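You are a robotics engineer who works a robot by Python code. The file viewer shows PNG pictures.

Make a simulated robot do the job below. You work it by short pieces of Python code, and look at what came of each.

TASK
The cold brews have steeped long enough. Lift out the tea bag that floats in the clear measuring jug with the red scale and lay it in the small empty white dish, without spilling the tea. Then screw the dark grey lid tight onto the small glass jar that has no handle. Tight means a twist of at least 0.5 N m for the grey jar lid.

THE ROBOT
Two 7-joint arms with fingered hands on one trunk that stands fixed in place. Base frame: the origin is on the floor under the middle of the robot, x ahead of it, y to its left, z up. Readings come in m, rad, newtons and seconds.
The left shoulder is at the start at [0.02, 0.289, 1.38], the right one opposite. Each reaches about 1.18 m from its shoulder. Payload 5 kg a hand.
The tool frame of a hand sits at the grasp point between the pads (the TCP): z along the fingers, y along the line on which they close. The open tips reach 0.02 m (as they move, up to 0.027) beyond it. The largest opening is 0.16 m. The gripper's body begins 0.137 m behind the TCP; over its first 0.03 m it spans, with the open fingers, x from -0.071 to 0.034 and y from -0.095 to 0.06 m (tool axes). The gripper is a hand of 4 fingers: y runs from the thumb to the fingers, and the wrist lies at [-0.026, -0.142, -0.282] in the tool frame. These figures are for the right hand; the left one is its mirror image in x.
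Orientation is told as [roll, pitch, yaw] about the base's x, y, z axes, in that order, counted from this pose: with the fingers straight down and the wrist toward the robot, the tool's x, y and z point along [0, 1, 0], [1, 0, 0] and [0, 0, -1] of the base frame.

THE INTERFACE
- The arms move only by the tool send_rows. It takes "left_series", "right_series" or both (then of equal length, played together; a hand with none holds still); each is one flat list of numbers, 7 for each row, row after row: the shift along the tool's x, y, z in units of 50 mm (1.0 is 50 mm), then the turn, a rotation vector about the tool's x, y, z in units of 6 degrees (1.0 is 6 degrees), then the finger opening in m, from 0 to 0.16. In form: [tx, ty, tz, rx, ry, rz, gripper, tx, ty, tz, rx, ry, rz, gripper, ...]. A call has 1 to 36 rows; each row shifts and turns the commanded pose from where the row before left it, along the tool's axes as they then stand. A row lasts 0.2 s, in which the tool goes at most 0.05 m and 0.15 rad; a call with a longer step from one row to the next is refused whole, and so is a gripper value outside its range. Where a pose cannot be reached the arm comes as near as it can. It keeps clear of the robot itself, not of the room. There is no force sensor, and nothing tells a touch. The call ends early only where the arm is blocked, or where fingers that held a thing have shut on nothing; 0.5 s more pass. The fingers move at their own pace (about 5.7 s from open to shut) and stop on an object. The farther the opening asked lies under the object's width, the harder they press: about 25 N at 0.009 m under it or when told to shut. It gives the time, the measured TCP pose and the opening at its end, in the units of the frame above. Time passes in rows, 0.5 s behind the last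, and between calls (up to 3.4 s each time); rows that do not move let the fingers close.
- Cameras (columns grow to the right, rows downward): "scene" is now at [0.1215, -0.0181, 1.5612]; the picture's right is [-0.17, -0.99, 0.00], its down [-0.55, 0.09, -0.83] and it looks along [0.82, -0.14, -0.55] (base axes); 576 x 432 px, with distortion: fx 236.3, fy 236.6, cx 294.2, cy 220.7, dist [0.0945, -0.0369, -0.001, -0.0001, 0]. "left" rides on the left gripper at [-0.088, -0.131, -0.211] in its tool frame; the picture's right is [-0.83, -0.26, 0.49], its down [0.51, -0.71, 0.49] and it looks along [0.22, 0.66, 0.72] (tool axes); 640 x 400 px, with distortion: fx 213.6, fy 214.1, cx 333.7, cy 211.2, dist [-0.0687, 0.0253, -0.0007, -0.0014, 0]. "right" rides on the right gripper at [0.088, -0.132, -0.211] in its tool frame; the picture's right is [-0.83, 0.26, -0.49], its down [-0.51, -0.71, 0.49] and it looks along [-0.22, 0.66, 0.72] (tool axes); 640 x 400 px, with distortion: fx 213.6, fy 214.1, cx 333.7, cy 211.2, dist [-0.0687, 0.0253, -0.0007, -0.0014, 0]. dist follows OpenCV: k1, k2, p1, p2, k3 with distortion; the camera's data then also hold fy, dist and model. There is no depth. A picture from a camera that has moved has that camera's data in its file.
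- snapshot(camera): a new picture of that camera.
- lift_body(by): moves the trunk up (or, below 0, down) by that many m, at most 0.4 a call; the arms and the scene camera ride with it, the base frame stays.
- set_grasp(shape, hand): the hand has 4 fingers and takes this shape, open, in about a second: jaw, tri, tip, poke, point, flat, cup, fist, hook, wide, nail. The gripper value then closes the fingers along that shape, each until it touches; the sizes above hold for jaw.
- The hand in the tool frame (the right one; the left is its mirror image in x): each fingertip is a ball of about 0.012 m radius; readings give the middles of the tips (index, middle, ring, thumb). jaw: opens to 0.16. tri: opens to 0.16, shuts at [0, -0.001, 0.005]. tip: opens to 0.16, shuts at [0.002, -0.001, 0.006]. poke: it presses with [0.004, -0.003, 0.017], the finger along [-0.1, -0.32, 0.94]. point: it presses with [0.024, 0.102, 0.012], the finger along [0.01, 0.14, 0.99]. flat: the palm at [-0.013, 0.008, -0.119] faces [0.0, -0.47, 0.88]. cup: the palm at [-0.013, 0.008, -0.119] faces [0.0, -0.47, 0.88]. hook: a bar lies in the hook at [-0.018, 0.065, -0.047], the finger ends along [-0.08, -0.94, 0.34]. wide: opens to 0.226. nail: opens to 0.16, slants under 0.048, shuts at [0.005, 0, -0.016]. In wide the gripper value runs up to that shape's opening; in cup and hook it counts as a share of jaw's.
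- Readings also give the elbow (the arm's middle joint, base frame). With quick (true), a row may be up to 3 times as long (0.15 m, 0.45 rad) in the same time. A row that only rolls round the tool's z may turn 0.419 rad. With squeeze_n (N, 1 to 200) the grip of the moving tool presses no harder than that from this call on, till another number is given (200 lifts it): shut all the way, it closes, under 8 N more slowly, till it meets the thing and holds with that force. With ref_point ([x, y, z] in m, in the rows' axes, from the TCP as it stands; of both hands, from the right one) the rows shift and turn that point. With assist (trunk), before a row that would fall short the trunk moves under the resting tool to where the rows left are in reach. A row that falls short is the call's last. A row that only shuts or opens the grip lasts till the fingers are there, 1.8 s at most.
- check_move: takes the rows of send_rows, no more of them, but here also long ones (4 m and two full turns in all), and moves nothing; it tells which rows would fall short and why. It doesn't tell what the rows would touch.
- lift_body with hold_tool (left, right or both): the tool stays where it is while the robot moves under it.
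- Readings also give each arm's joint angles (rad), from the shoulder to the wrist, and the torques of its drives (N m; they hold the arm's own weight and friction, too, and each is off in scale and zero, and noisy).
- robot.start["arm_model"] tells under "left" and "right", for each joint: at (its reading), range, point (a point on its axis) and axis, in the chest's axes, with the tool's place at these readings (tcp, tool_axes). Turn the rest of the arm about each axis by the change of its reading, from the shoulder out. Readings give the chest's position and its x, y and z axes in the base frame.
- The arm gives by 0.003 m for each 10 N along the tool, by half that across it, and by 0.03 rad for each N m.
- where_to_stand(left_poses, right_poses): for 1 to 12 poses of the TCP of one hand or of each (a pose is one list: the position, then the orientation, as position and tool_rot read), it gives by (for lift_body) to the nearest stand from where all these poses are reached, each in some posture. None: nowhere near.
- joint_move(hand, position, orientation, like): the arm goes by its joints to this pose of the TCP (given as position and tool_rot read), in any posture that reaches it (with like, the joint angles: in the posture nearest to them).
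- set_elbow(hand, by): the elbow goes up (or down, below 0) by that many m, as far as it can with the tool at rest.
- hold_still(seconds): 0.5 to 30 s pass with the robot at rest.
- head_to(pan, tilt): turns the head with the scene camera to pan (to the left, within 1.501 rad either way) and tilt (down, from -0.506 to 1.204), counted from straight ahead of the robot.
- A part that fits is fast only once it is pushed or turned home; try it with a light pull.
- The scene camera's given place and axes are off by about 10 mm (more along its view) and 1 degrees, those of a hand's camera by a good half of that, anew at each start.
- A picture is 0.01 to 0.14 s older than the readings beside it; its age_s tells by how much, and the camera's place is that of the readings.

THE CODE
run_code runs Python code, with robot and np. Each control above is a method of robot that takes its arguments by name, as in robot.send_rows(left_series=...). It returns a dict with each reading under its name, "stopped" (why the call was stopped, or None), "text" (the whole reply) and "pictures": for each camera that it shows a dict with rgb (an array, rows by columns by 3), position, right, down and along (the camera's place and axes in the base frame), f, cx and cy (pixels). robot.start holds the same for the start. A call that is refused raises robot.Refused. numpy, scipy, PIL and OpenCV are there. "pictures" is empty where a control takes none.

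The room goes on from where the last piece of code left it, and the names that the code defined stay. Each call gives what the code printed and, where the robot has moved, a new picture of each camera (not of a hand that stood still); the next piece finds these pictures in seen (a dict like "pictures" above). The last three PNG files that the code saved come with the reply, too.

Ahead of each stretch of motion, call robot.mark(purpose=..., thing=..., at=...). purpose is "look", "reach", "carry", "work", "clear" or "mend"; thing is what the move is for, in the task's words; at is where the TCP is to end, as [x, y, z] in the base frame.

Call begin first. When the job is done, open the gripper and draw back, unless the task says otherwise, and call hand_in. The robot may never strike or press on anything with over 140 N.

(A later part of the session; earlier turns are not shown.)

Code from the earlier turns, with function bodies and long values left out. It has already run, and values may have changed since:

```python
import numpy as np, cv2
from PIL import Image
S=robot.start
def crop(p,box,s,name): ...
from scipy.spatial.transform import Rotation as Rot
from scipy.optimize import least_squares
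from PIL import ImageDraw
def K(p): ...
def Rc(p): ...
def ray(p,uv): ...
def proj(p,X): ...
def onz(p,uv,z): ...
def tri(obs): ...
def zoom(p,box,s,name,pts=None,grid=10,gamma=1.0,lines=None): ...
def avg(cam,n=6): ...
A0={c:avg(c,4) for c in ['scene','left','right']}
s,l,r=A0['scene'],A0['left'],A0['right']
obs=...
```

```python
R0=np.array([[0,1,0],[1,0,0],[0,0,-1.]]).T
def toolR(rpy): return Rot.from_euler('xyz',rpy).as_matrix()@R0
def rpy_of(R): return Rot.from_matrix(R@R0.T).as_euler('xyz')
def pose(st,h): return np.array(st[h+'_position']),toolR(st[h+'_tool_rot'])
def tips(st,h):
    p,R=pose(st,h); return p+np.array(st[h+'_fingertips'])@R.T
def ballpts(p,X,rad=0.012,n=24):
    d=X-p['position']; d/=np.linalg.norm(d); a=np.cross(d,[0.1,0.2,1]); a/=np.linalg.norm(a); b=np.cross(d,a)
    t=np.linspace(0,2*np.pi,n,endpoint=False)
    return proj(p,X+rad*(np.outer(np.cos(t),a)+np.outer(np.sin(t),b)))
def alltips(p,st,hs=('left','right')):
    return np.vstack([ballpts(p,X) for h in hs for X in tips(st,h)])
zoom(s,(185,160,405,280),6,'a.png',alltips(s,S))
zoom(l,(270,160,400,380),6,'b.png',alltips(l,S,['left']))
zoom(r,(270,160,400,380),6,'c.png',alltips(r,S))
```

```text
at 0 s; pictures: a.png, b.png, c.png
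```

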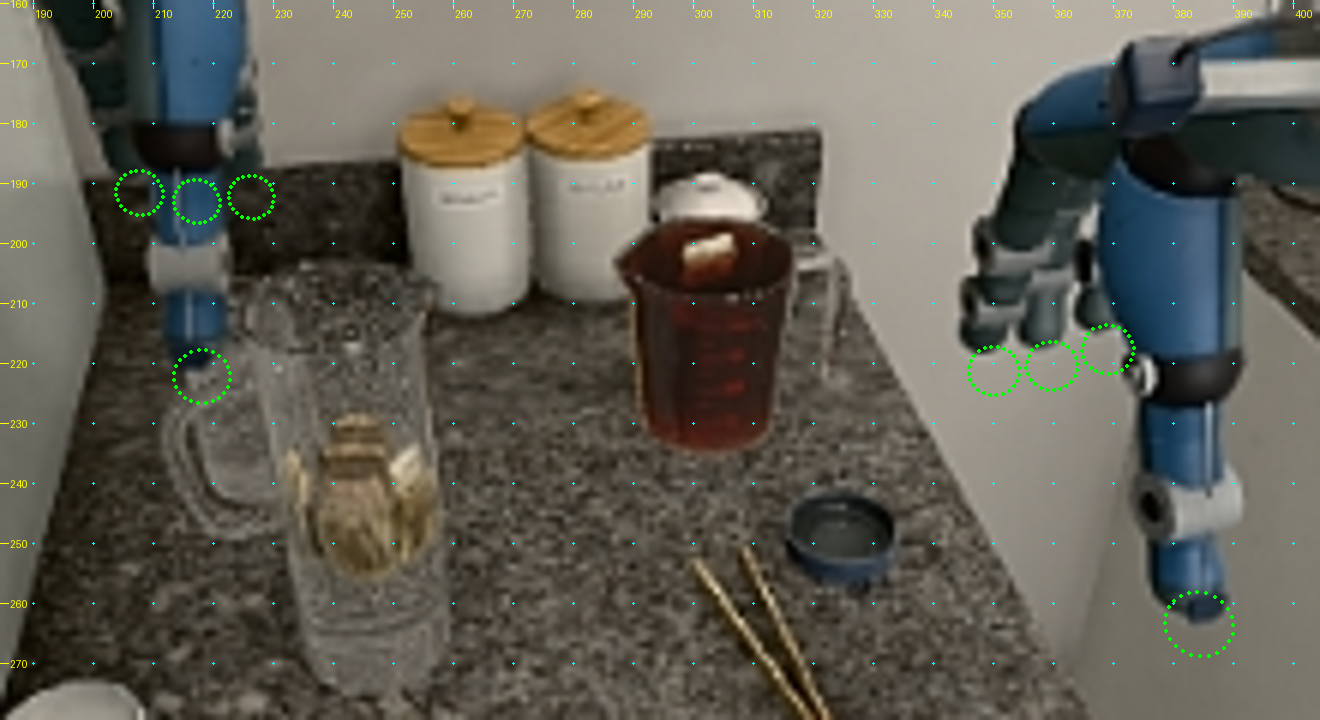

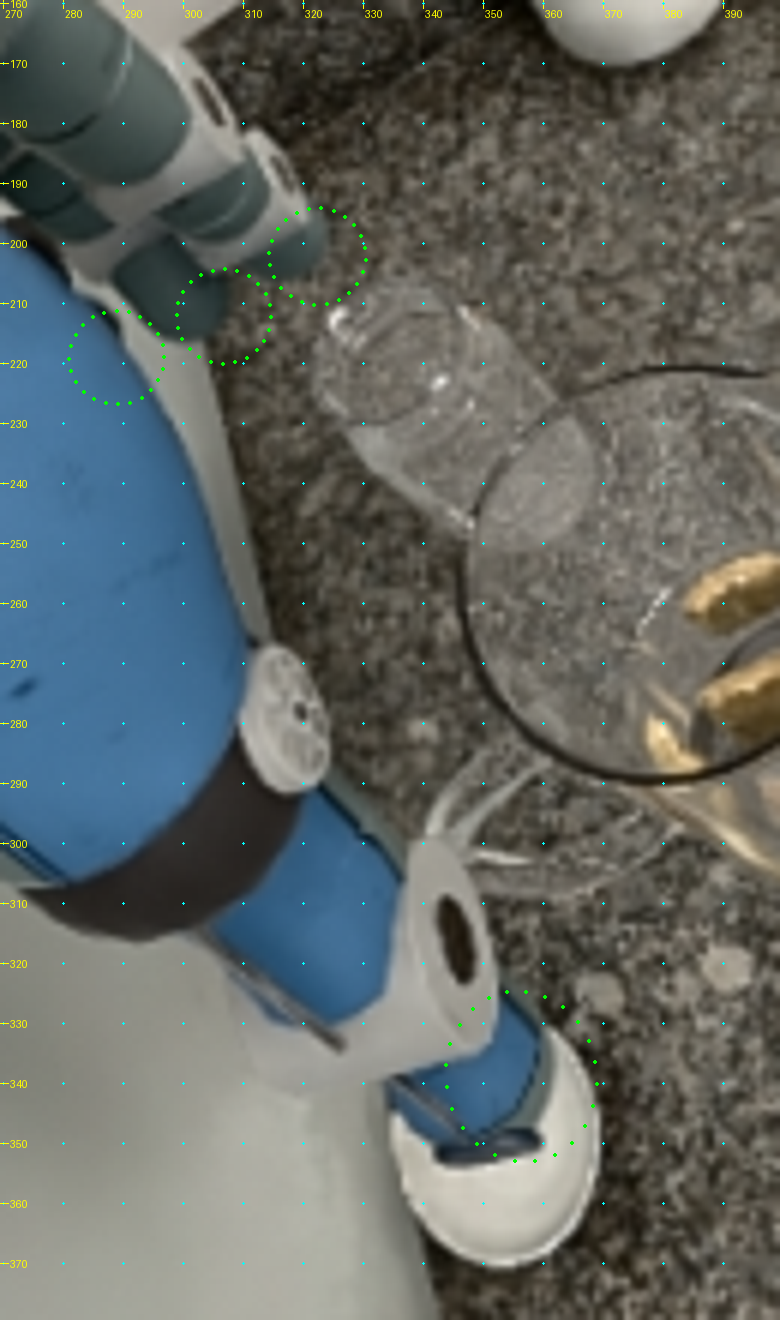

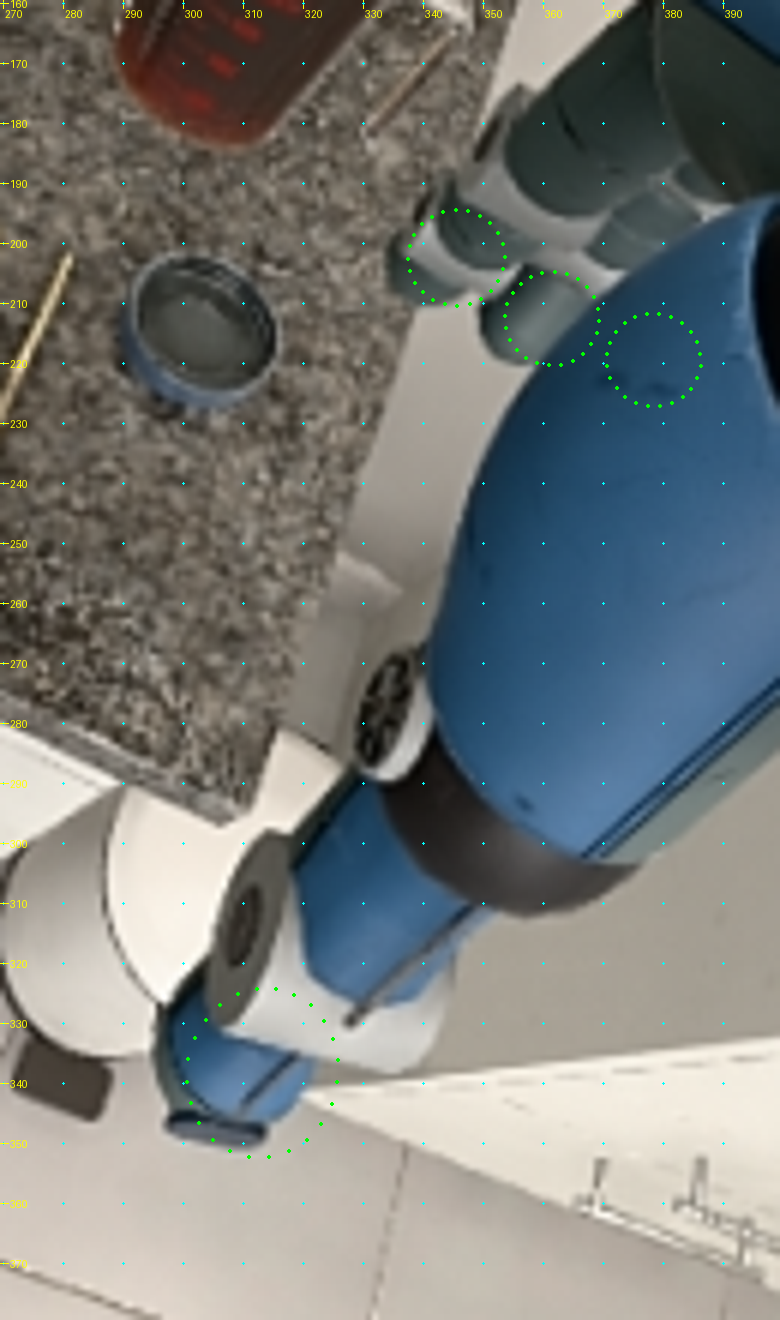

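```python
CAL={c:np.zeros(6) for c in ['scene','left','right']}
for c in A0: A0[c]['cam']=c
def cor(p,cal=None):
    cal=CAL if cal is None else cal
    v=cal[p['cam']]; R=Rc(p); q=dict(p)
    R2=R@Rot.from_rotvec(v[:3]).as_matrix()
    q['position']=np.array(p['position'])+R@v[3:]; q['right'],q['down'],q['along']=R2.T
    return q
def fproj(p,X):
    X=np.atleast_2d(X); Y=(X-p['position'])@np.array([p['right'],p['down'],p['along']]).T
    x=Y[:,0]/Y[:,2];y=Y[:,1]/Y[:,2];k1,k2,p1,p2,k3=p['dist'];r2=x*x+y*y;g=1+k1*r2+k2*r2*r2
    return np.c_[p['f']*(x*g+2*p1*x*y+p2*(r2+2*x*x))+p['cx'],p['fy']*(y*g+p1*(r2+2*y*y)+2*p2*x*y)+p['cy']]
TL,TR=tips(S,'left'),tips(S,'right')
known=[(s,TL[3],(216,216.0),1.2),(s,TL[2],(205.5,184.8),.7),(s,TL[0],(224.3,185.3),.7),
(s,TR[0],(348.3,214.3),.5),(s,TR[1],(357.8,213.4),.5),(s,TR[2],(367.3,210.6),.6),(s,TR[3],(382.3,256.8),1.2),
(l,TL[0],(316,198),.8),(l,TL[1],(299.4,208),.8),(l,TL[3],(348,336.5),1.5),
(r,TR[0],(342,202.5),.8),(r,TR[1],(357.4,212.3),.8),(r,TR[3],(308,334),1.5)]
ties={k:obs[k] for k in ['tong1','tong2','lid','bagL','bagR','knob1','knob2','gaiwan','splashTR','spot1','spot2']}
cams=['scene','left','right']
def unpack(x): return {c:x[6*i:6*i+6] for i,c in enumerate(cams)}
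PRI={'scene':np.r_[[.017]*3,.01,.01,.015],'left':np.r_[[.011]*3,[.006]*3],'right':np.r_[[.011]*3,[.006]*3]}
def res(x):
    cal=unpack(x); out=[cal[c]/PRI[c] for c in cams]; cache={}
    def C(p):
        if id(p) not in cache: cache[id(p)]=cor(p,cal)
        return cache[id(p)]
    for p,X,uv,sg in known: out.append((fproj(C(p),X)[0]-uv)/sg)
    for i,(k,o) in enumerate(ties.items()):
        X=x[18+3*i:21+3*i]
        for p,uv in o: out.append((fproj(C(p),X)[0]-uv)/.6)
    return np.concatenate(out)
x0=np.r_[np.zeros(18),np.concatenate([tri(o)[0] for o in ties.values()])]
sol=least_squares(res,x0,x_scale=0.01); CAL=unpack(sol.x); print(CAL,sol.cost)
for k,o in obs.items():
    X,e=tri([(cor(p),uv) for p,uv in o]); print(k,X,e)
def ortho(p,z,box=(0.55,1.25,-0.4,0.35),res=0.001):
    xs=np.arange(box[1],box[0],-res); ys=np.arange(box[3],box[2],-res)
    XX,YY=np.meshgrid(xs,ys,indexing='ij'); X=np.c_[XX.ravel(),YY.ravel(),np.full(XX.size,z)]
    uv=fproj(p,X); Yc=(X-p['position'])@np.array([p['right'],p['down'],p['along']]).T
    bad=(Yc[:,2]<0.01)|(np.hypot(Yc[:,0],Yc[:,1])>2.0*Yc[:,2]); uv[bad]=-100
    uv=uv.reshape(XX.shape+(2,)).astype(np.float32)
    return cv2.remap(p['rgb'].astype(np.float32),uv[...,0],uv[...,1],cv2.INTER_CUBIC),xs,ys
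zc=tri([(cor(p),uv) for p,uv in obs['spot1']])[0][2]
ims=[ortho(cor(p),zc)[0] for p in (s,l,r)]
Image.fromarray(np.clip(np.hstack(ims),0,255).astype(np.uint8)).save('a.png')
```

```text
{'scene': array([-0.023 ,  0.0051,  0.0025,  0.0013,  0.0041, -0.0002]), 'left': array([-0.0119,  0.0119, -0.0024,  0.0061,  0.0022,  0.0056]), 'right': array([ 0.0087,  0.0014,  0.0022,  0.0051,  0.0029, -0.0062])} 9.382632766138498
tong1 [ 0.8016 -0.1648  0.9153] [array([-0.5,  0.1]), array([ 0.6, -0.4]), array([0.1, 0.2])]
tong2 [ 0.8071 -0.1995  0.9158] [array([-0.2, -0.1]), array([0.1, 0. ]), array([0.1, 0.3])]
lid [ 0.8066 -0.2668  0.9248] [array([-0.,  0.]), array([0. , 0.1]), array([ 0.1, -0.1])]
bagL [ 0.9674 -0.1891  1.057 ] [array([0. , 0.1]), array([-0. ,  0.3]), array([ 0.2, -0.3])]
bagR [ 0.9774 -0.2241  1.059 ] [array([-0.3, -0.2]), array([ 0.3, -0.1]), array([0.1, 0.4])]
knob1 [ 1.1739 -0.0489  1.0822] [array([ 0.1, -0.1]), array([-0.1, -0. ]), array([-0.1,  0.1])]
knob2 [ 1.172  -0.15    1.0828] [array([0.1, 0. ]), array([-0.1,  0. ]), array([-0., -0.])]
gaiwan [ 1.177  -0.2521  0.997 ] [array([0.2, 0.1]), array([-0.1, -0.3]), array([-0.3, -0.1])]
splashTR [ 1.218  -0.3595  1.0145] [array([ 0.2, -0.2]), array([-0.2,  0.8]), array([ 0.1, -0.2])]
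spot1 [0.7361 0.1154 0.9071] [array([-0.1,  0.1]), array([ 0.2, -0.1]), array([ 0. , -0.3])]
spot2 [0.746  0.1633 0.9067] [array([0.1, 0.1]), array([-0. , -0.1]), array([-0.2, -0.1])]
jartop [0.9425 0.1162 1.0462] [array([-0.4,  2.4]), array([ 2.3, -0.3])]
dish [0.7105 0.2106 0.9272] [array([-0.2,  0.2]), array([0.3, 0.2]), array([ 0.5, -0.3])]
pitcher [0.76   0.0384 1.1615] [array([-0.4,  0.3]), array([0.7, 1.1]), array([ 1.6, -0.6])]
at 0 s; pictures: none, as the robot has not moved
```

View /workdir/runs/start0/a.png

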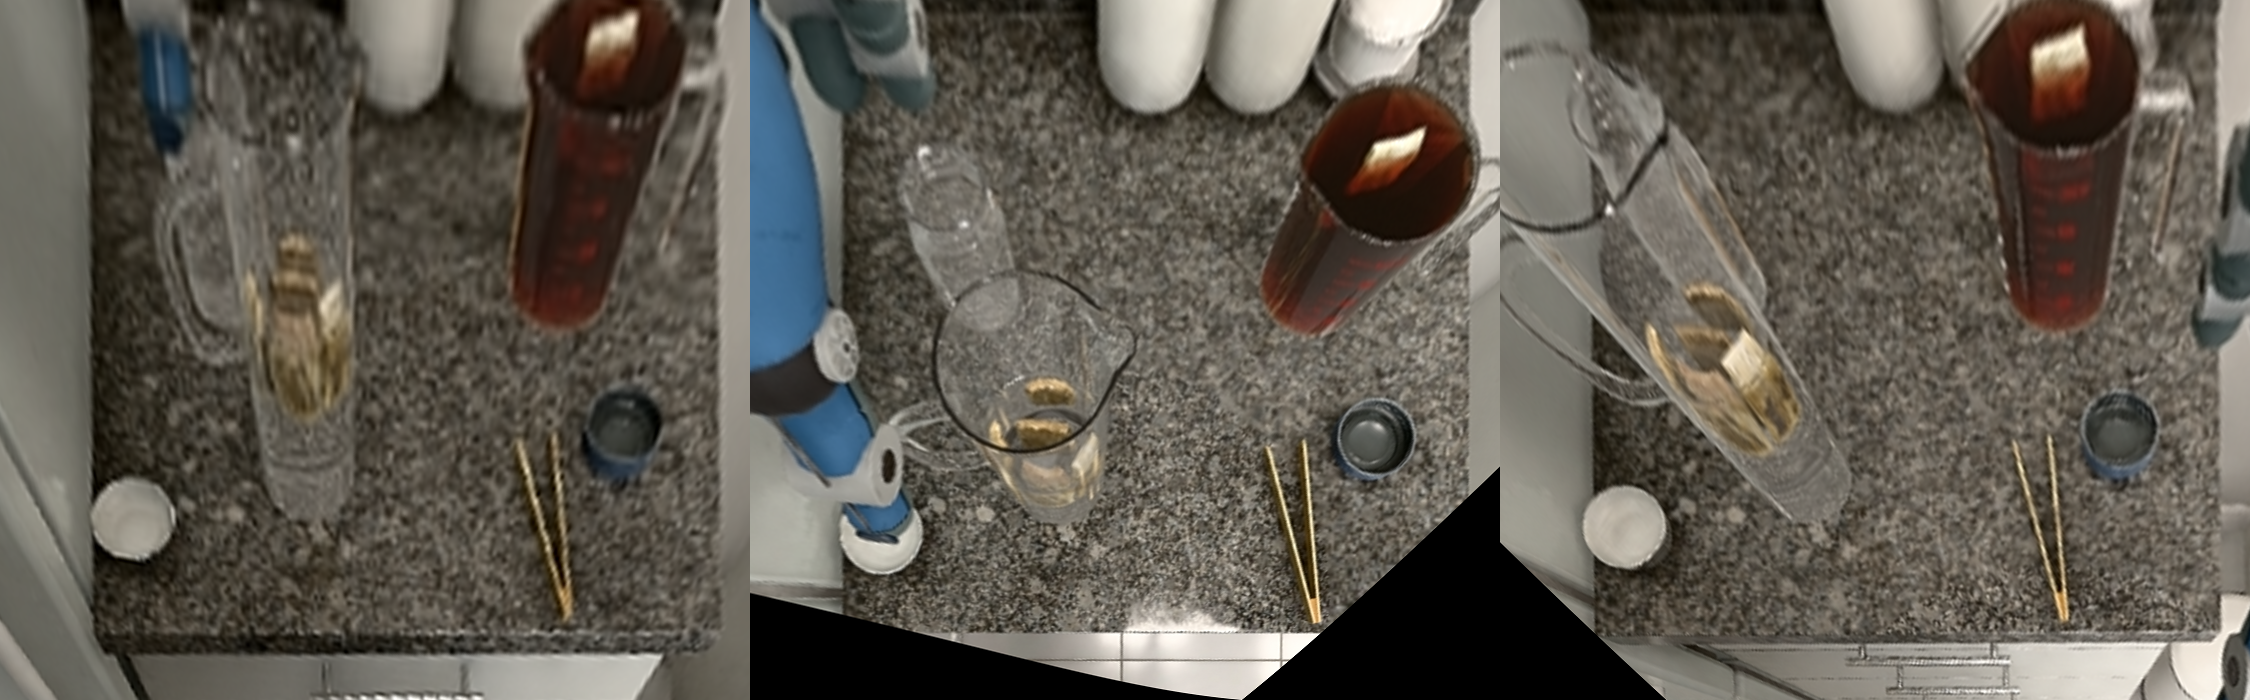

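```python
import os,itertools
_n=[0]
def fn():
    _n[0]+=1; return f'p{_n[0]:03d}.png'
def prep(im,sg=1.5):
    g=im.mean(2); return cv2.GaussianBlur(g,(0,0),sg)-cv2.GaussianBlur(g,(0,0),8)
def match(pa,pb,z,step=30,w=22,sr=10,thr=0.6,sg=2.0):
    box=(0.60,1.22,-0.38,0.27)
    ca,cb=cor(pa),cor(pb)
    A,xs,ys=ortho(ca,z,box);B,_,_=ortho(cb,z,box);va=A.sum(2)>0;vb=B.sum(2)>0;A=prep(A,sg);B=prep(B,sg);out=[]
    for i in range(w+sr,len(xs)-w-sr,step):
        for j in range(w+sr,len(ys)-w-sr,step):
            if not(va[i-w:i+w+1,j-w:j+w+1].all() and vb[i-w-sr:i+w+sr+1,j-w-sr:j+w+sr+1].all()): continue
            t=A[i-w:i+w+1,j-w:j+w+1]
            if t.std()<2.5 or t.std()>14: continue
            m=cv2.matchTemplate(B[i-w-sr:i+w+sr+1,j-w-sr:j+w+sr+1],t,cv2.TM_CCOEFF_NORMED)
            a,b=np.unravel_index(m.argmax(),m.shape)
            if m[a,b]<thr or min(a,b)==0 or max(a,b)>=2*sr: continue
            ka=(m[a-1,b]-2*m[a,b]+m[a+1,b]);kb=(m[a,b-1]-2*m[a,b]+m[a,b+1]);kab=(m[a+1,b+1]+m[a-1,b-1]-m[a+1,b-1]-m[a-1,b+1])/4
            H=np.array([[ka,kab],[kab,kb]]); ev=np.linalg.eigvalsh(-H)
            if ev[0]<0.25*ev[1]: continue
            d=-np.linalg.solve(H,[.5*(m[a+1,b]-m[a-1,b]),.5*(m[a,b+1]-m[a,b-1])])
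            Xa=np.array([xs[i],ys[j],z]);Xb=Xa-np.array([a-sr+d[0],b-sr+d[1],0])*.001
            out.append(np.r_[fproj(ca,Xa)[0],fproj(cb,Xb)[0]])
    out=np.array(out).reshape(-1,4)
    def nrm(p,uv):
        if len(uv)==0: return np.zeros((0,3))
        x=cv2.undistortPointsIter(uv.reshape(-1,1,2).copy(),K(p),np.array(p['dist'],float),None,None,(3,100,1e-10))[:,0]; return np.c_[x,np.ones(len(x))]
    return (pa,pb,nrm(pa,out[:,:2]),nrm(pb,out[:,2:]))
MATCH=[match(a,b,zc) for a,b in itertools.combinations([s,l,r],2)]
print([len(m[2]) for m in MATCH])
def hit(p,n,z):
    d=n@np.array([p['right'],p['down'],p['along']]); return p['position']+d*((z-p['position'][2])/d[:,2])[:,None]
def res2(x):
    cal=unpack(x); out=[res(x[:-1])]
    for pa,pb,na,nb in MATCH:
        out.append(((hit(cor(pa,cal),na,x[-1])-hit(cor(pb,cal),nb,x[-1]))[:,:2]/.001).ravel())
    return np.concatenate(out)
sol=least_squares(res2,np.r_[sol.x,zc],x_scale=0.01,loss='soft_l1'); CAL=unpack(sol.x); ZC=sol.x[-1]; print(CAL,ZC,sol.cost)
cov=np.linalg.inv(sol.jac.T@sol.jac); print(np.sqrt(np.diag(cov))[:21],np.sqrt(cov[-1,-1]))
for pa,pb,na,nb in MATCH: print(np.median(np.abs(hit(cor(pa),na,ZC)-hit(cor(pb),nb,ZC)),0))
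for k,o in obs.items():
    X,e=tri([(cor(p),uv) for p,uv in o]); print(k,X,e)
for p,X,uv,sg in known: print(p['cam'],fproj(cor(p),X)[0]-uv)
```

```text
[133, 155, 147]
{'scene': array([-0.0213,  0.0133,  0.0002, -0.0055,  0.0057, -0.0011]), 'left': array([-0.0159,  0.0146, -0.0052,  0.006 ,  0.0008,  0.0043]), 'right': array([ 0.0029,  0.006 ,  0.0024,  0.0039,  0.0004, -0.0099])} 0.9087278036798088 119.34488623353988
[0.0012 0.0029 0.0017 0.0024 0.0011 0.0018 0.0024 0.0025 0.0023 0.0011
 0.0009 0.0015 0.002  0.002  0.0022 0.0012 0.0009 0.0016 0.0026 0.0013
 0.0039] 0.002547247687424248
[0.0002 0.0002 0.    ]
[0.0002 0.0001 0.    ]
[0.0001 0.0001 0.    ]
tong1 [ 0.7999 -0.166   0.9172] [array([-0.4, -0. ]), array([ 0.4, -0.2]), array([0.2, 0.3])]
tong2 [ 0.8055 -0.2007  0.9175] [array([-0.2, -0.2]), array([-0.1,  0.2]), array([0.2, 0.4])]
lid [ 0.8053 -0.2681  0.9262] [array([ 0., -0.]), array([-0.2,  0.3]), array([ 0.2, -0.1])]
bagL [ 0.9669 -0.1902  1.0579] [array([0. , 0.1]), array([-0. ,  0.2]), array([ 0.2, -0.2])]
bagR [ 0.977  -0.2254  1.0598] [array([-0.4, -0.2]), array([ 0.3, -0.2]), array([0.1, 0.5])]
knob1 [ 1.1748 -0.0504  1.0815] [array([-0., -0.]), array([ 0. , -0.5]), array([-0.3,  0.2])]
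knob2 [ 1.1738 -0.1518  1.0821] [array([-0.1,  0.1]), array([ 0.1, -0.4]), array([-0.1,  0.1])]
gaiwan [ 1.1793 -0.2549  0.9958] [array([0.1, 0.2]), array([ 0. , -0.8]), array([-0.4, -0. ])]
splashTR [ 1.2229 -0.3638  1.0124] [array([0.1, 0. ]), array([-0.1,  0.3]), array([ 0.1, -0.1])]
spot1 [0.734  0.1136 0.9094] [array([ 0., -0.]), array([ 0. , -0.1]), array([-0.1,  0. ])]
spot2 [0.7438 0.1611 0.909 ] [array([ 0.2, -0.1]), array([-0.2, -0.2]), array([-0.5,  0.2])]
jartop [0.9407 0.1146 1.0473] [array([-0.4,  2.2]), array([ 2.1, -0.2])]
dish [0.7085 0.2083 0.9295] [array([-0.1, -0. ]), array([0.1, 0.1]), array([0.1, 0. ])]
pitcher [0.7592 0.0382 1.1623] [array([-0.2, -0. ]), array([-0.1,  1.6]), array([1.6, 0.1])]
scene [ 0.786  -0.9041]
scene [ 0.0685 -0.1854]
scene [0.0908 0.0856]
scene [0.2695 0.0247]
scene [0.3207 0.1034]
scene [0.0858 0.1812]
scene [ 0.1528 -1.3503]
left [-0.8614  0.0616]
left [-0.054   0.1315]
left [-1.4209 -0.389 ]
right [-0.5879  0.5879]
right [-0.4465  0.5742]
right [ 1.35   -1.2098]
at 0 s; pictures: none, as the robot has not moved
```

```python
def circ(c,rad,n=40):
    t=np.linspace(0,2*np.pi,n,endpoint=False); return np.array(c)+rad*np.c_[np.cos(t),np.sin(t),0*t]
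def fitcirc(ob,x0,fixz=None):
    rs=[ray(cor(p),uv) for p,uvs in ob for uv in uvs]
    def f(x):
        z=x[2] if fixz is None else fixz
        return [np.linalg.norm((o+d*(z-o[2])/d[2])[:2]-x[:2])-x[3] for o,d in rs]+([] if fixz is None else [x[2]-fixz])
    so=least_squares(f,x0,x_scale=.01); return so.x,np.abs(so.fun).max()
lidob=[(l,[(522,200),(526,192),(535,187.3),(546,185.8),(558,188),(568,194),(573.5,202),(570,211),(560,216.5),(549,218),(537,215.8),(527,209.5)]),
(r,[(300,201.8),(294,204.5),(291.4,210),(293,217),(298,222.5),(305,225),(312,222.3),(315.6,216),(314,209),(308,203.5)])]
print('lid',fitcirc(lidob,[.8,-.26,.92,.035]))
jugob=[(l,[(437,128),(445,120),(456,114),(470,110.5),(483,110),(495,114),(501.5,124),(498,135),(484,147),(474,150.7),(463,152.7)]),
(r,[(318,126),(328,130.5),(337,140),(340.5,149),(337,155),(330,157),(322,155),(316,151.5),(309,146)]),(s,[(307,209),(311,208.3),(317,203),(303,195.5),(297,209)])]
print('jug',fitcirc(jugob,[.97,-.2,1.04,.05]))
pitob=[(l,[(346,255),(348.5,245),(355,234),(363,226.5),(373,222.3),(385,221),(351,273),(376,289),(363,287)]),(r,[(153,55),(158,48),(170,46),(185,49),(200,55),(160,68.5),(170,75),(180,80)])]
print('pitcher',fitcirc(pitob,[.76,.04,1.16,.05]))
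for p,uv in [(l,(357.5,238.5))]: print(onz(cor(p),uv,ZC))
JAR=np.array([0.952,0.116])
def jarpts(c,rb,rn,h,hs): return np.vstack([circ([*c,ZC],rb),circ([*c,ZC+hs],rb),circ([*c,ZC+h],rn)])
J=jarpts(JAR,.037,.028,.13,.10)
a=zoom(l,(305,185,395,275),8,'t.png',fproj(cor(l),J));b=zoom(r,(170,50,260,140),8,'t.png',fproj(cor(r),J));c=zoom(s,(195,190,255,250),12,'t.png',fproj(cor(s),J))
def cat(ims,name=None):
    W=sum(i.width for i in ims);H=max(i.height for i in ims);o=Image.new('RGB',(W,H));x=0
    for i in ims:o.paste(i,(x,0));x+=i.width
    if os.path.exists('t.png'): os.remove('t.png')
    o.save(name or fn())
cat([a,b,c])
```

```text
lid (array([ 0.8067, -0.2682,  0.9259,  0.0364]), np.float64(0.0017699469000769102))
jug (array([ 0.9591, -0.2086,  1.0536,  0.0584]), np.float64(0.0032501734685236663))
pitcher (array([0.767 , 0.0391, 1.1583, 0.0452]), np.float64(0.0014220012122498765))
[0.9521 0.1114 0.9087]
at 0 s; pictures: none, as the robot has not moved
```

View /workdir/runs/start0/p001.png

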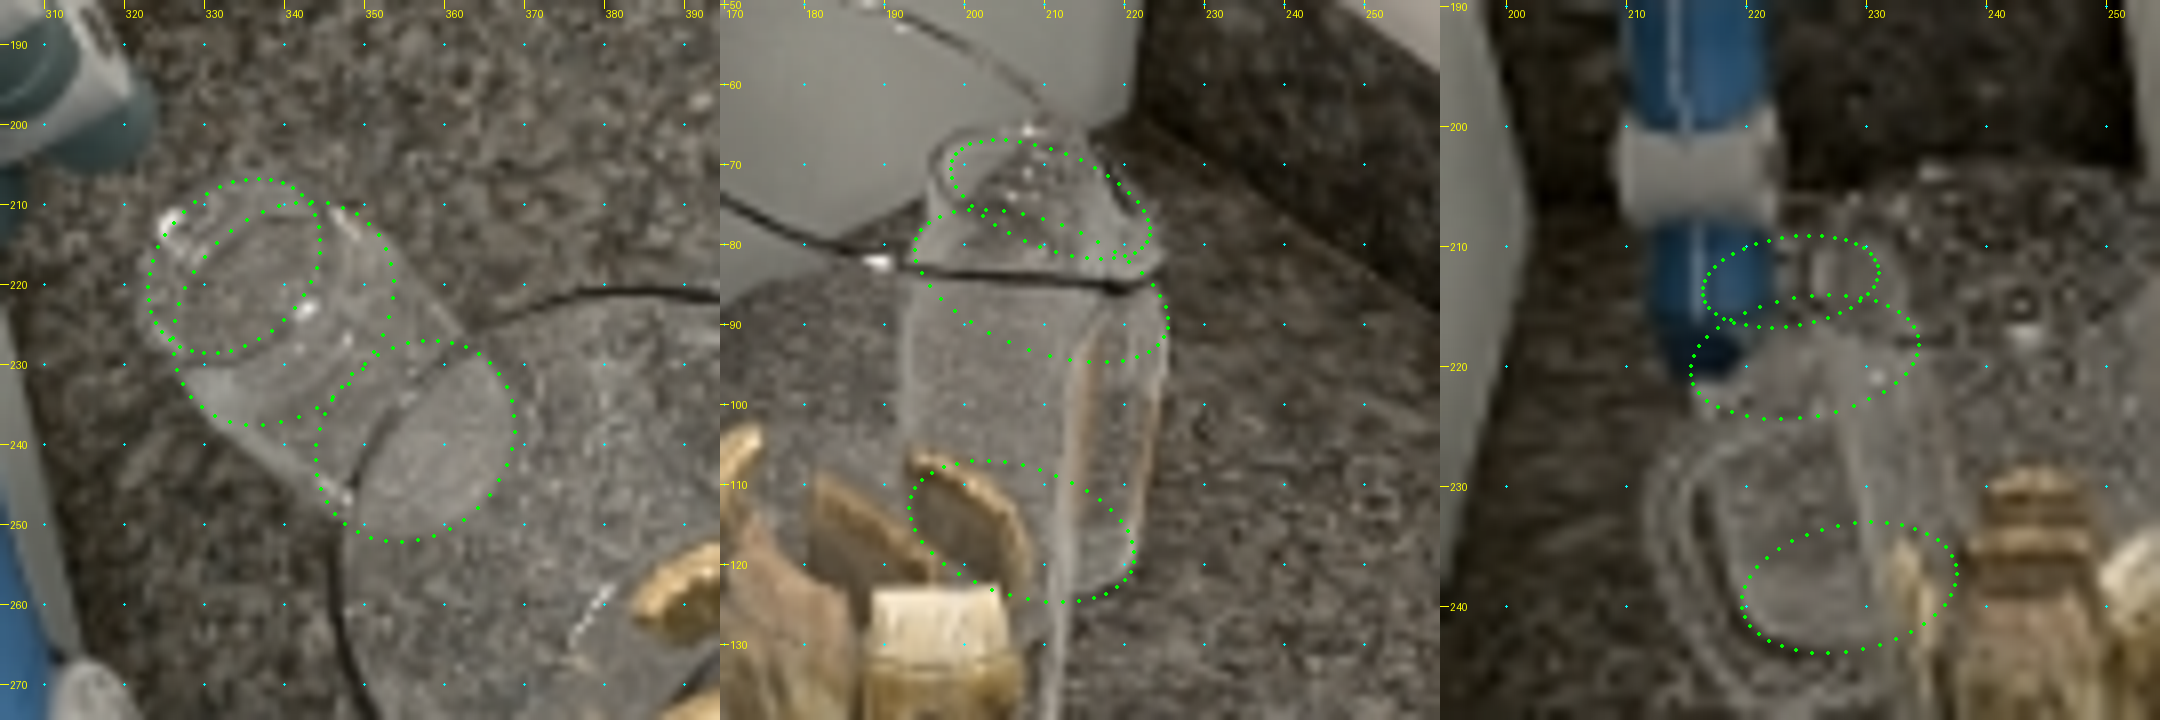

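```python
AM=S['arm_model']
def chest(st): return np.array(st['chest position']),np.array(st['chest axes']).T
def rotm(a,t):
    a=np.array(a)/np.linalg.norm(a);Kx=np.array([[0,-a[2],a[1]],[a[2],0,-a[0]],[-a[1],a[0],0]]);return np.eye(3)+np.sin(t)*Kx+(1-np.cos(t))*Kx@Kx
def fk(h,q,ch):
    m=AM[h];R=ch[1].copy();t=ch[0].copy();P=[];Ax=[]
    for i in range(7):
        p=np.array(m['point'][i]);a=np.array(m['axis'][i]);P.append(R@p+t);Ax.append(R@a)
        Ri=rotm(a,q[i]-m['at'][i]); t=t+R@(p-Ri@p); R=R@Ri
    return R@np.array(m['tcp'])+t,R@np.array(m['tool_axes']).T,np.array(P),np.array(Ax)
for h in ['left','right']:
    p,R,Pj,Ax=fk(h,S[h+'_joint angles'],chest(S)); print(h,p,S[h+'_position'],rpy_of(R)); print(Pj); print((Pj-p)@R)
zoom(s,(130,55,270,230),7,fn()); zoom(s,(335,85,515,275),7,fn())
zoom(s,(0,0,288,432),3,fn(),grid=20)
print(robot.check_move(right_series=[1,2,0,0,0,0,0.05]))
```

```text
left [0.7705 0.0947 1.2067] [0.7807, 0.0947, 1.2015] [-0.0016 -0.0053  0.0001]
[[0.0187 0.2078 1.3794]
 [0.0188 0.2886 1.3795]
 [0.1118 0.3204 1.4707]
 [0.3514 0.3732 1.6683]
 [0.4567 0.2973 1.6259]
 [0.6265 0.1214 1.4879]
 [0.6598 0.1214 1.4442]]
[[ 0.113  -0.7508 -0.1769]
 [ 0.1938 -0.7508 -0.177 ]
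 [ 0.2254 -0.6573 -0.2678]
 [ 0.2779 -0.4166 -0.4642]
 [ 0.202  -0.3116 -0.4212]
 [ 0.0263 -0.1425 -0.2819]
 [ 0.0264 -0.1094 -0.2381]]
right [ 0.5663 -0.2904  1.1823] [0.577, -0.2907, 1.1771] [-0.0014 -0.0044 -0.0017]
[[ 0.0187 -0.2087  1.3794]
 [ 0.0187 -0.2895  1.3795]
 [ 0.0567 -0.2933  1.508 ]
 [ 0.1786 -0.3041  1.7983]
 [ 0.2768 -0.3093  1.7034]
 [ 0.4226 -0.3161  1.4637]
 [ 0.4559 -0.3163  1.4199]]
[[ 0.0805 -0.5469 -0.1997]
 [-0.0003 -0.5468 -0.1996]
 [-0.0042 -0.5082 -0.328 ]
 [-0.0152 -0.385  -0.6177]
 [-0.0201 -0.2872 -0.5224]
 [-0.0263 -0.1425 -0.282 ]
 [-0.0264 -0.1093 -0.238 ]]
{'stopped': None, 'text': 'every row is in reach\nright fingertips at the last pose, as now bent (base frame): [[0.766, -0.229, 1.174], [0.767, -0.259, 1.173], [0.768, -0.288, 1.179], [0.582, -0.239, 1.176]]', 'every row is in reach': '', 'right fingertips at the last pose, as now bent (base frame)': [[0.766, -0.229, 1.174], [0.767, -0.259, 1.173], [0.768, -0.288, 1.179], [0.582, -0.239, 1.176]], 'pictures': {}}
at 0 s; pictures: scene, p002.png, p003.png, p004.png
```

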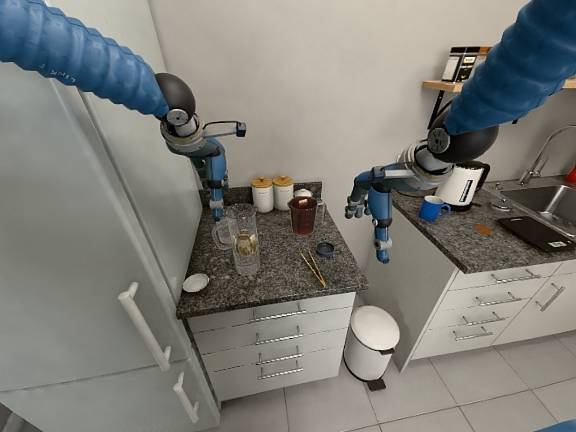

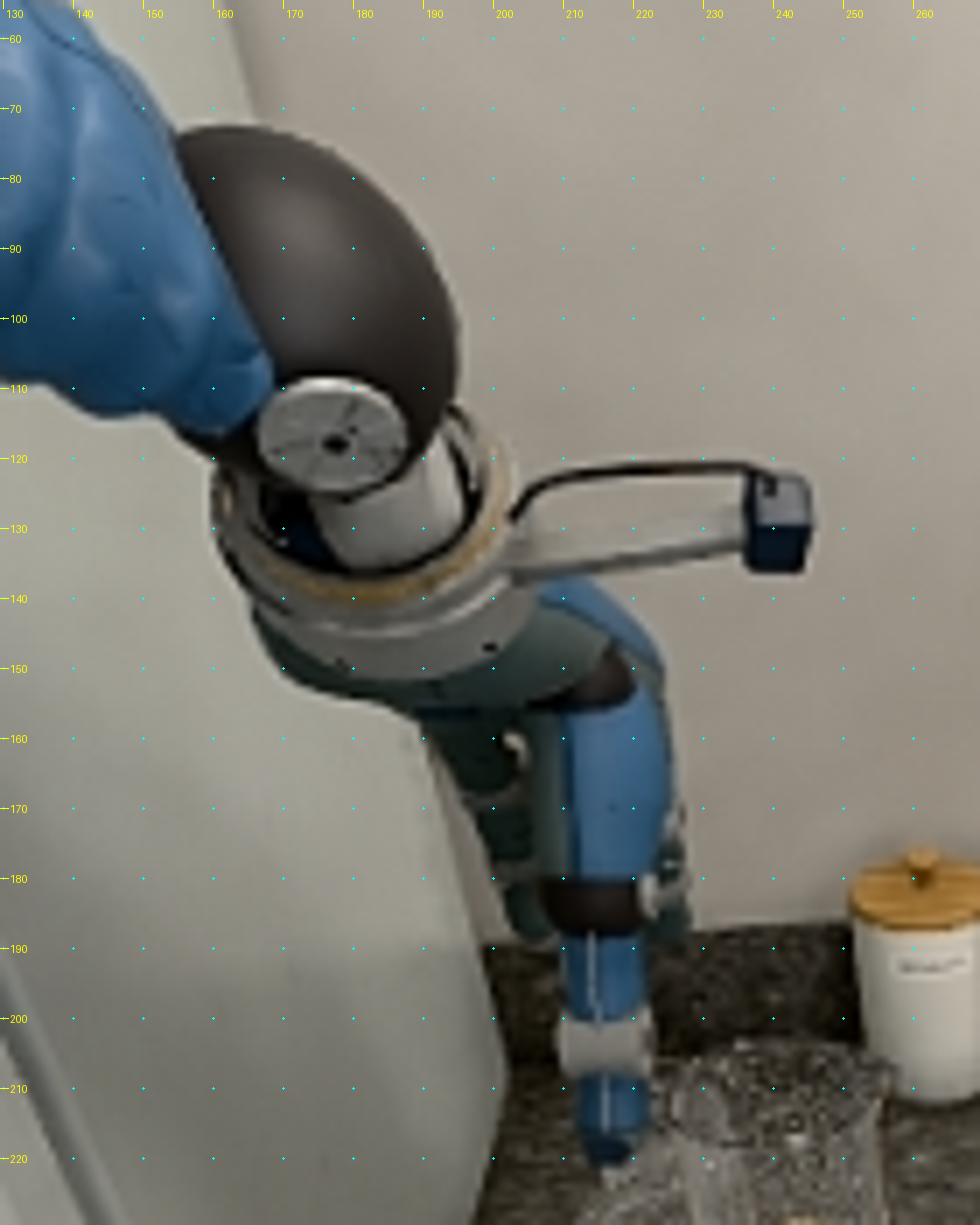

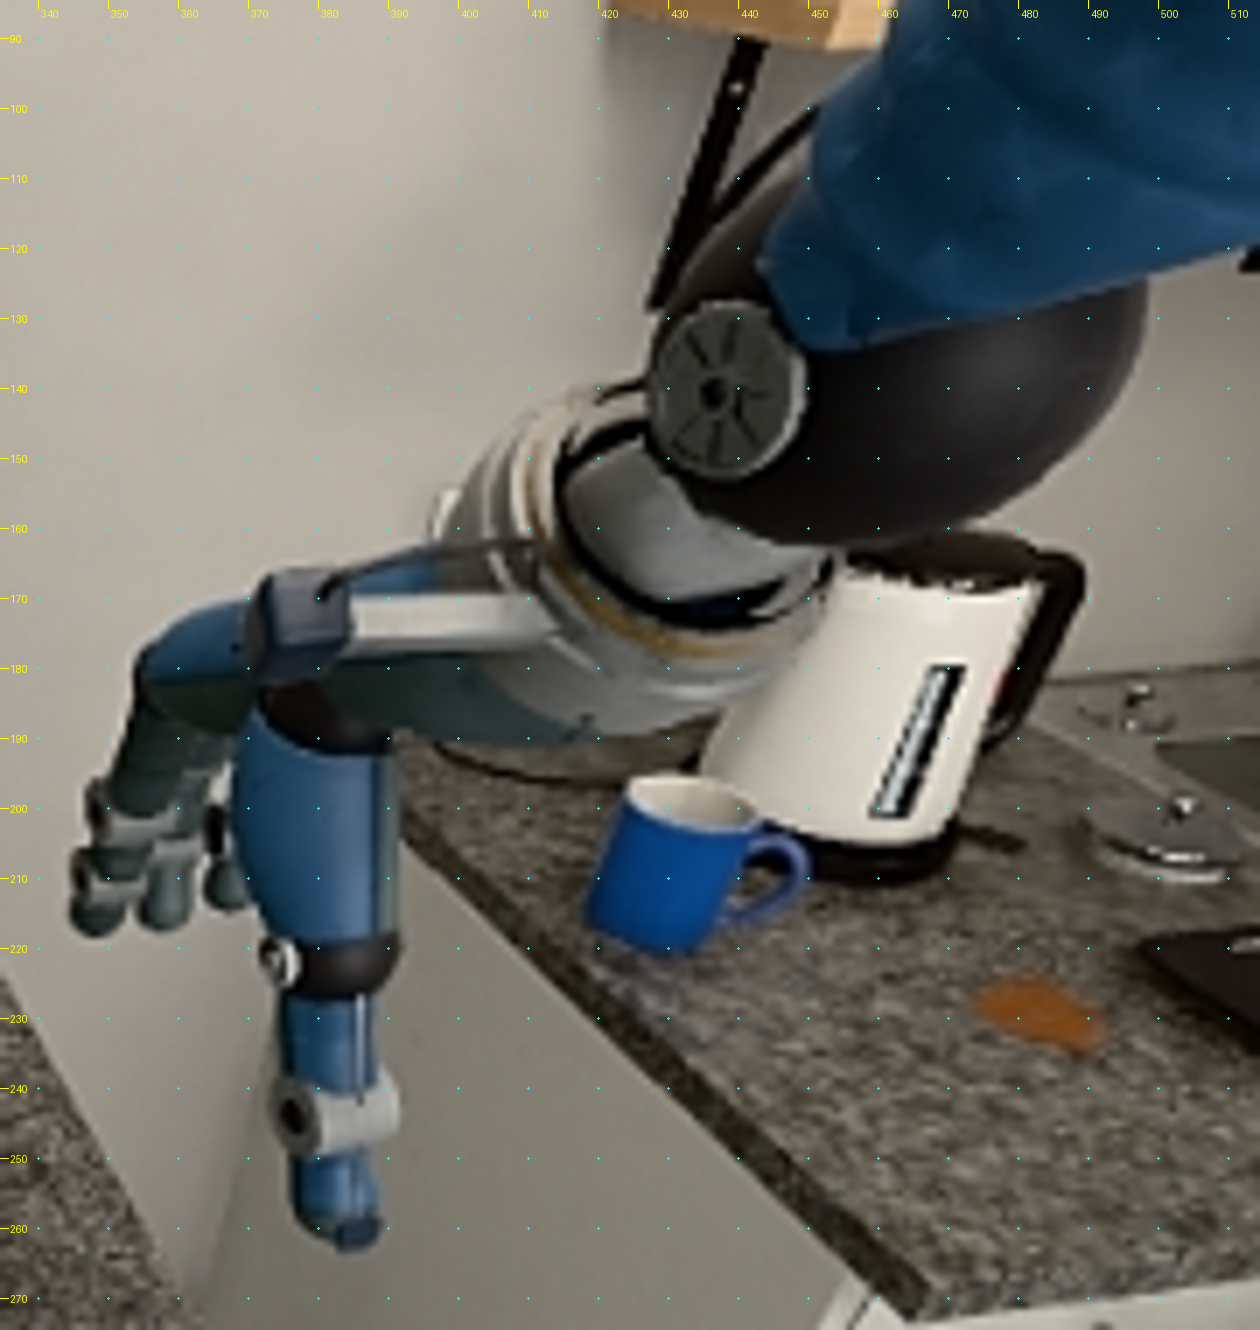

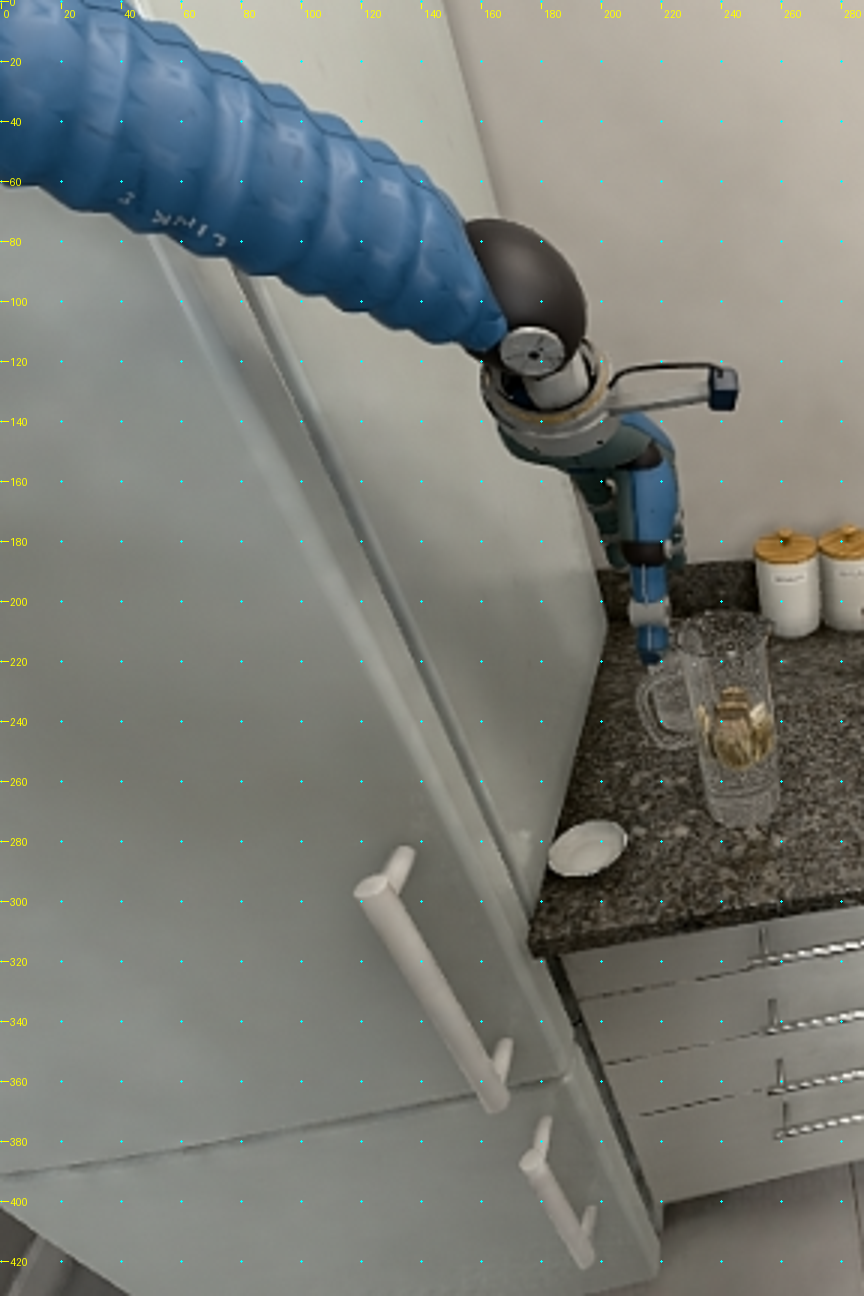

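```python
def ony(p,uv,y):
    o,d=ray(cor(p),uv); return o+d*(y-o[1])/d[1]
def T(o): return tri([(cor(p),uv) for p,uv in o])
print('door handle low',T([(s,(165,367)),(r,(77,266))]))
print('door seam corner',T([(s,(188,358)),(r,(60,212))]))
print('fridge back edge',ony(s,(165,68),.27),ony(s,(149,0),.27),ony(r,(223.5,35),.27),ony(l,(100,15),.27),ony(l,(220,125),.27))
print('fridge front',ony(s,(176,310),.27),ony(s,(80,90),.27),ony(s,(50,85),.27),ony(l,(300,392),.27))
print('spout',T([(s,(258,208)),(l,(414.5,225)),(r,(222,85))]))
print('p handle outer',T([(s,(211.5,232)),(l,(340,302)),(r,(127,70))]))
print('jug handle',T([(s,(324,203)),(l,(511,110)),(r,(347.5,162))]))
print('jug spout',T([(s,(286.8,203.5)),(l,(435,149.5)),(r,(301,126.5))]))
print('tongs end',T([(s,(324.5,286.5)),(l,(625,309)),(r,(254,261))]))
def seg(a,b,r0,r1=None,st=0.012):
    r1=r0 if r1 is None else r1; a=np.array(a,float);b=np.array(b,float);n=max(2,int(np.linalg.norm(b-a)/st)+1);t=np.linspace(0,1,n)[:,None]
    return np.c_[a+(b-a)*t,r0+(r1-r0)*t]
def finger(kn,tip,L,sgn,r0,r1):
    kn=np.array(kn,float);tip=np.array(tip,float);d=tip-kn;D=np.linalg.norm(d);u=d/D
    n=np.array([0,u[2],-u[1]])*sgn; hgt=np.sqrt(max(3*D*(L-D)/8,0))
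    t=np.linspace(0,1,12)[:,None]; return np.c_[kn+d*t+n*hgt*4*t*(1-t),r0+(r1-r0)*t]
def handmodel(h,ft):
    ft=np.array(ft,float).copy()
    if h=='left': ft[:,0]*=-1
    W=np.array([-.026,-.142,-.282]);a=np.array([0,.6,.8]);parts={}
    parts['wrist']=np.array([[*W,.052]])
    parts['flange']=seg(W+a*.07,W+a*.095,.048)
    parts['palm']=np.vstack([seg([x0,-.07,-.178],[x1,.035,-.13],.028,.02) for x0,x1 in [(-.005,.018),(-.026,-.018),(-.045,-.058)]])
    parts['cam']=np.vstack([seg([.015,-.11,-.22],[.088,-.14,-.22],.012),[[.091,-.141,-.221,.021]]])
    for i,(nm,x) in enumerate([('index',.02),('middle',-.018),('ring',-.055)]): parts[nm]=finger([x,.04,-.125],ft[i],.15,1,.016,.0125)
    parts['thumb']=finger([.005,-.05,-.145],ft[3],.162,-1,.024,.0125)
    if h=='left':
        for k in parts: parts[k][:,0]*=-1
    return parts
def model_px(p,st,hs=('left','right')):
    out=[];cp=cor(p)
    for h in hs:
        pp,R=pose(st,h)
        for k,v in handmodel(h,st[h+'_fingertips']).items():
            for q in v[::2]: out.append(ballpts(cp,pp+R@q[:3],q[3],16))
    return np.vstack(out)
zoom(s,(140,55,515,275),5,fn(),model_px(s,S),grid=0)
zoom(r,(0,0,250,280),5,fn(),model_px(r,S,['left']),grid=20)
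```

```text
door handle low (array([0.5276, 0.2171, 0.7232]), [array([31.8,  5.5]), array([-48. , -28.3])])
door seam corner (array([0.6089, 0.2697, 0.6659]), [array([0.1, 0.2]), array([-0.1, -0.3])])
fridge back edge [1.2858 0.27   1.4921] [1.3122 0.27   1.6806] [1.2507 0.27   0.9962] [1.2764 0.27   1.5016] [1.2679 0.27   1.2455]
fridge front [0.6564 0.27   0.8721] [0.672  0.27   1.4908] [0.6002 0.27   1.5061] [0.6662 0.27   1.0408]
spout (array([ 0.7766, -0.0158,  1.156 ]), [array([-0.6, -0.2]), array([0.8, 1. ]), array([1.3, 0.4])])
p handle outer (array([0.7528, 0.1342, 1.0939]), [array([-0.3,  0.6]), array([0.8, 0.8]), array([ 1.5, -1.3])])
jug handle (array([ 0.9548, -0.3002,  1.0428]), [array([ 0.2, -0.1]), array([-0.1, -0.5]), array([-0.6,  0.2])])
jug spout (array([ 0.9576, -0.14  ,  1.054 ]), [array([0.3, 0. ]), array([-0.3,  0.1]), array([-0.2, -0.1])])
tongs end (array([ 0.6266, -0.2156,  0.914 ]), [array([ 0.2, -0.2]), array([-0.8,  0.5]), array([0.1, 0.1])])
at 0 s; pictures: p005.png, p006.png
```

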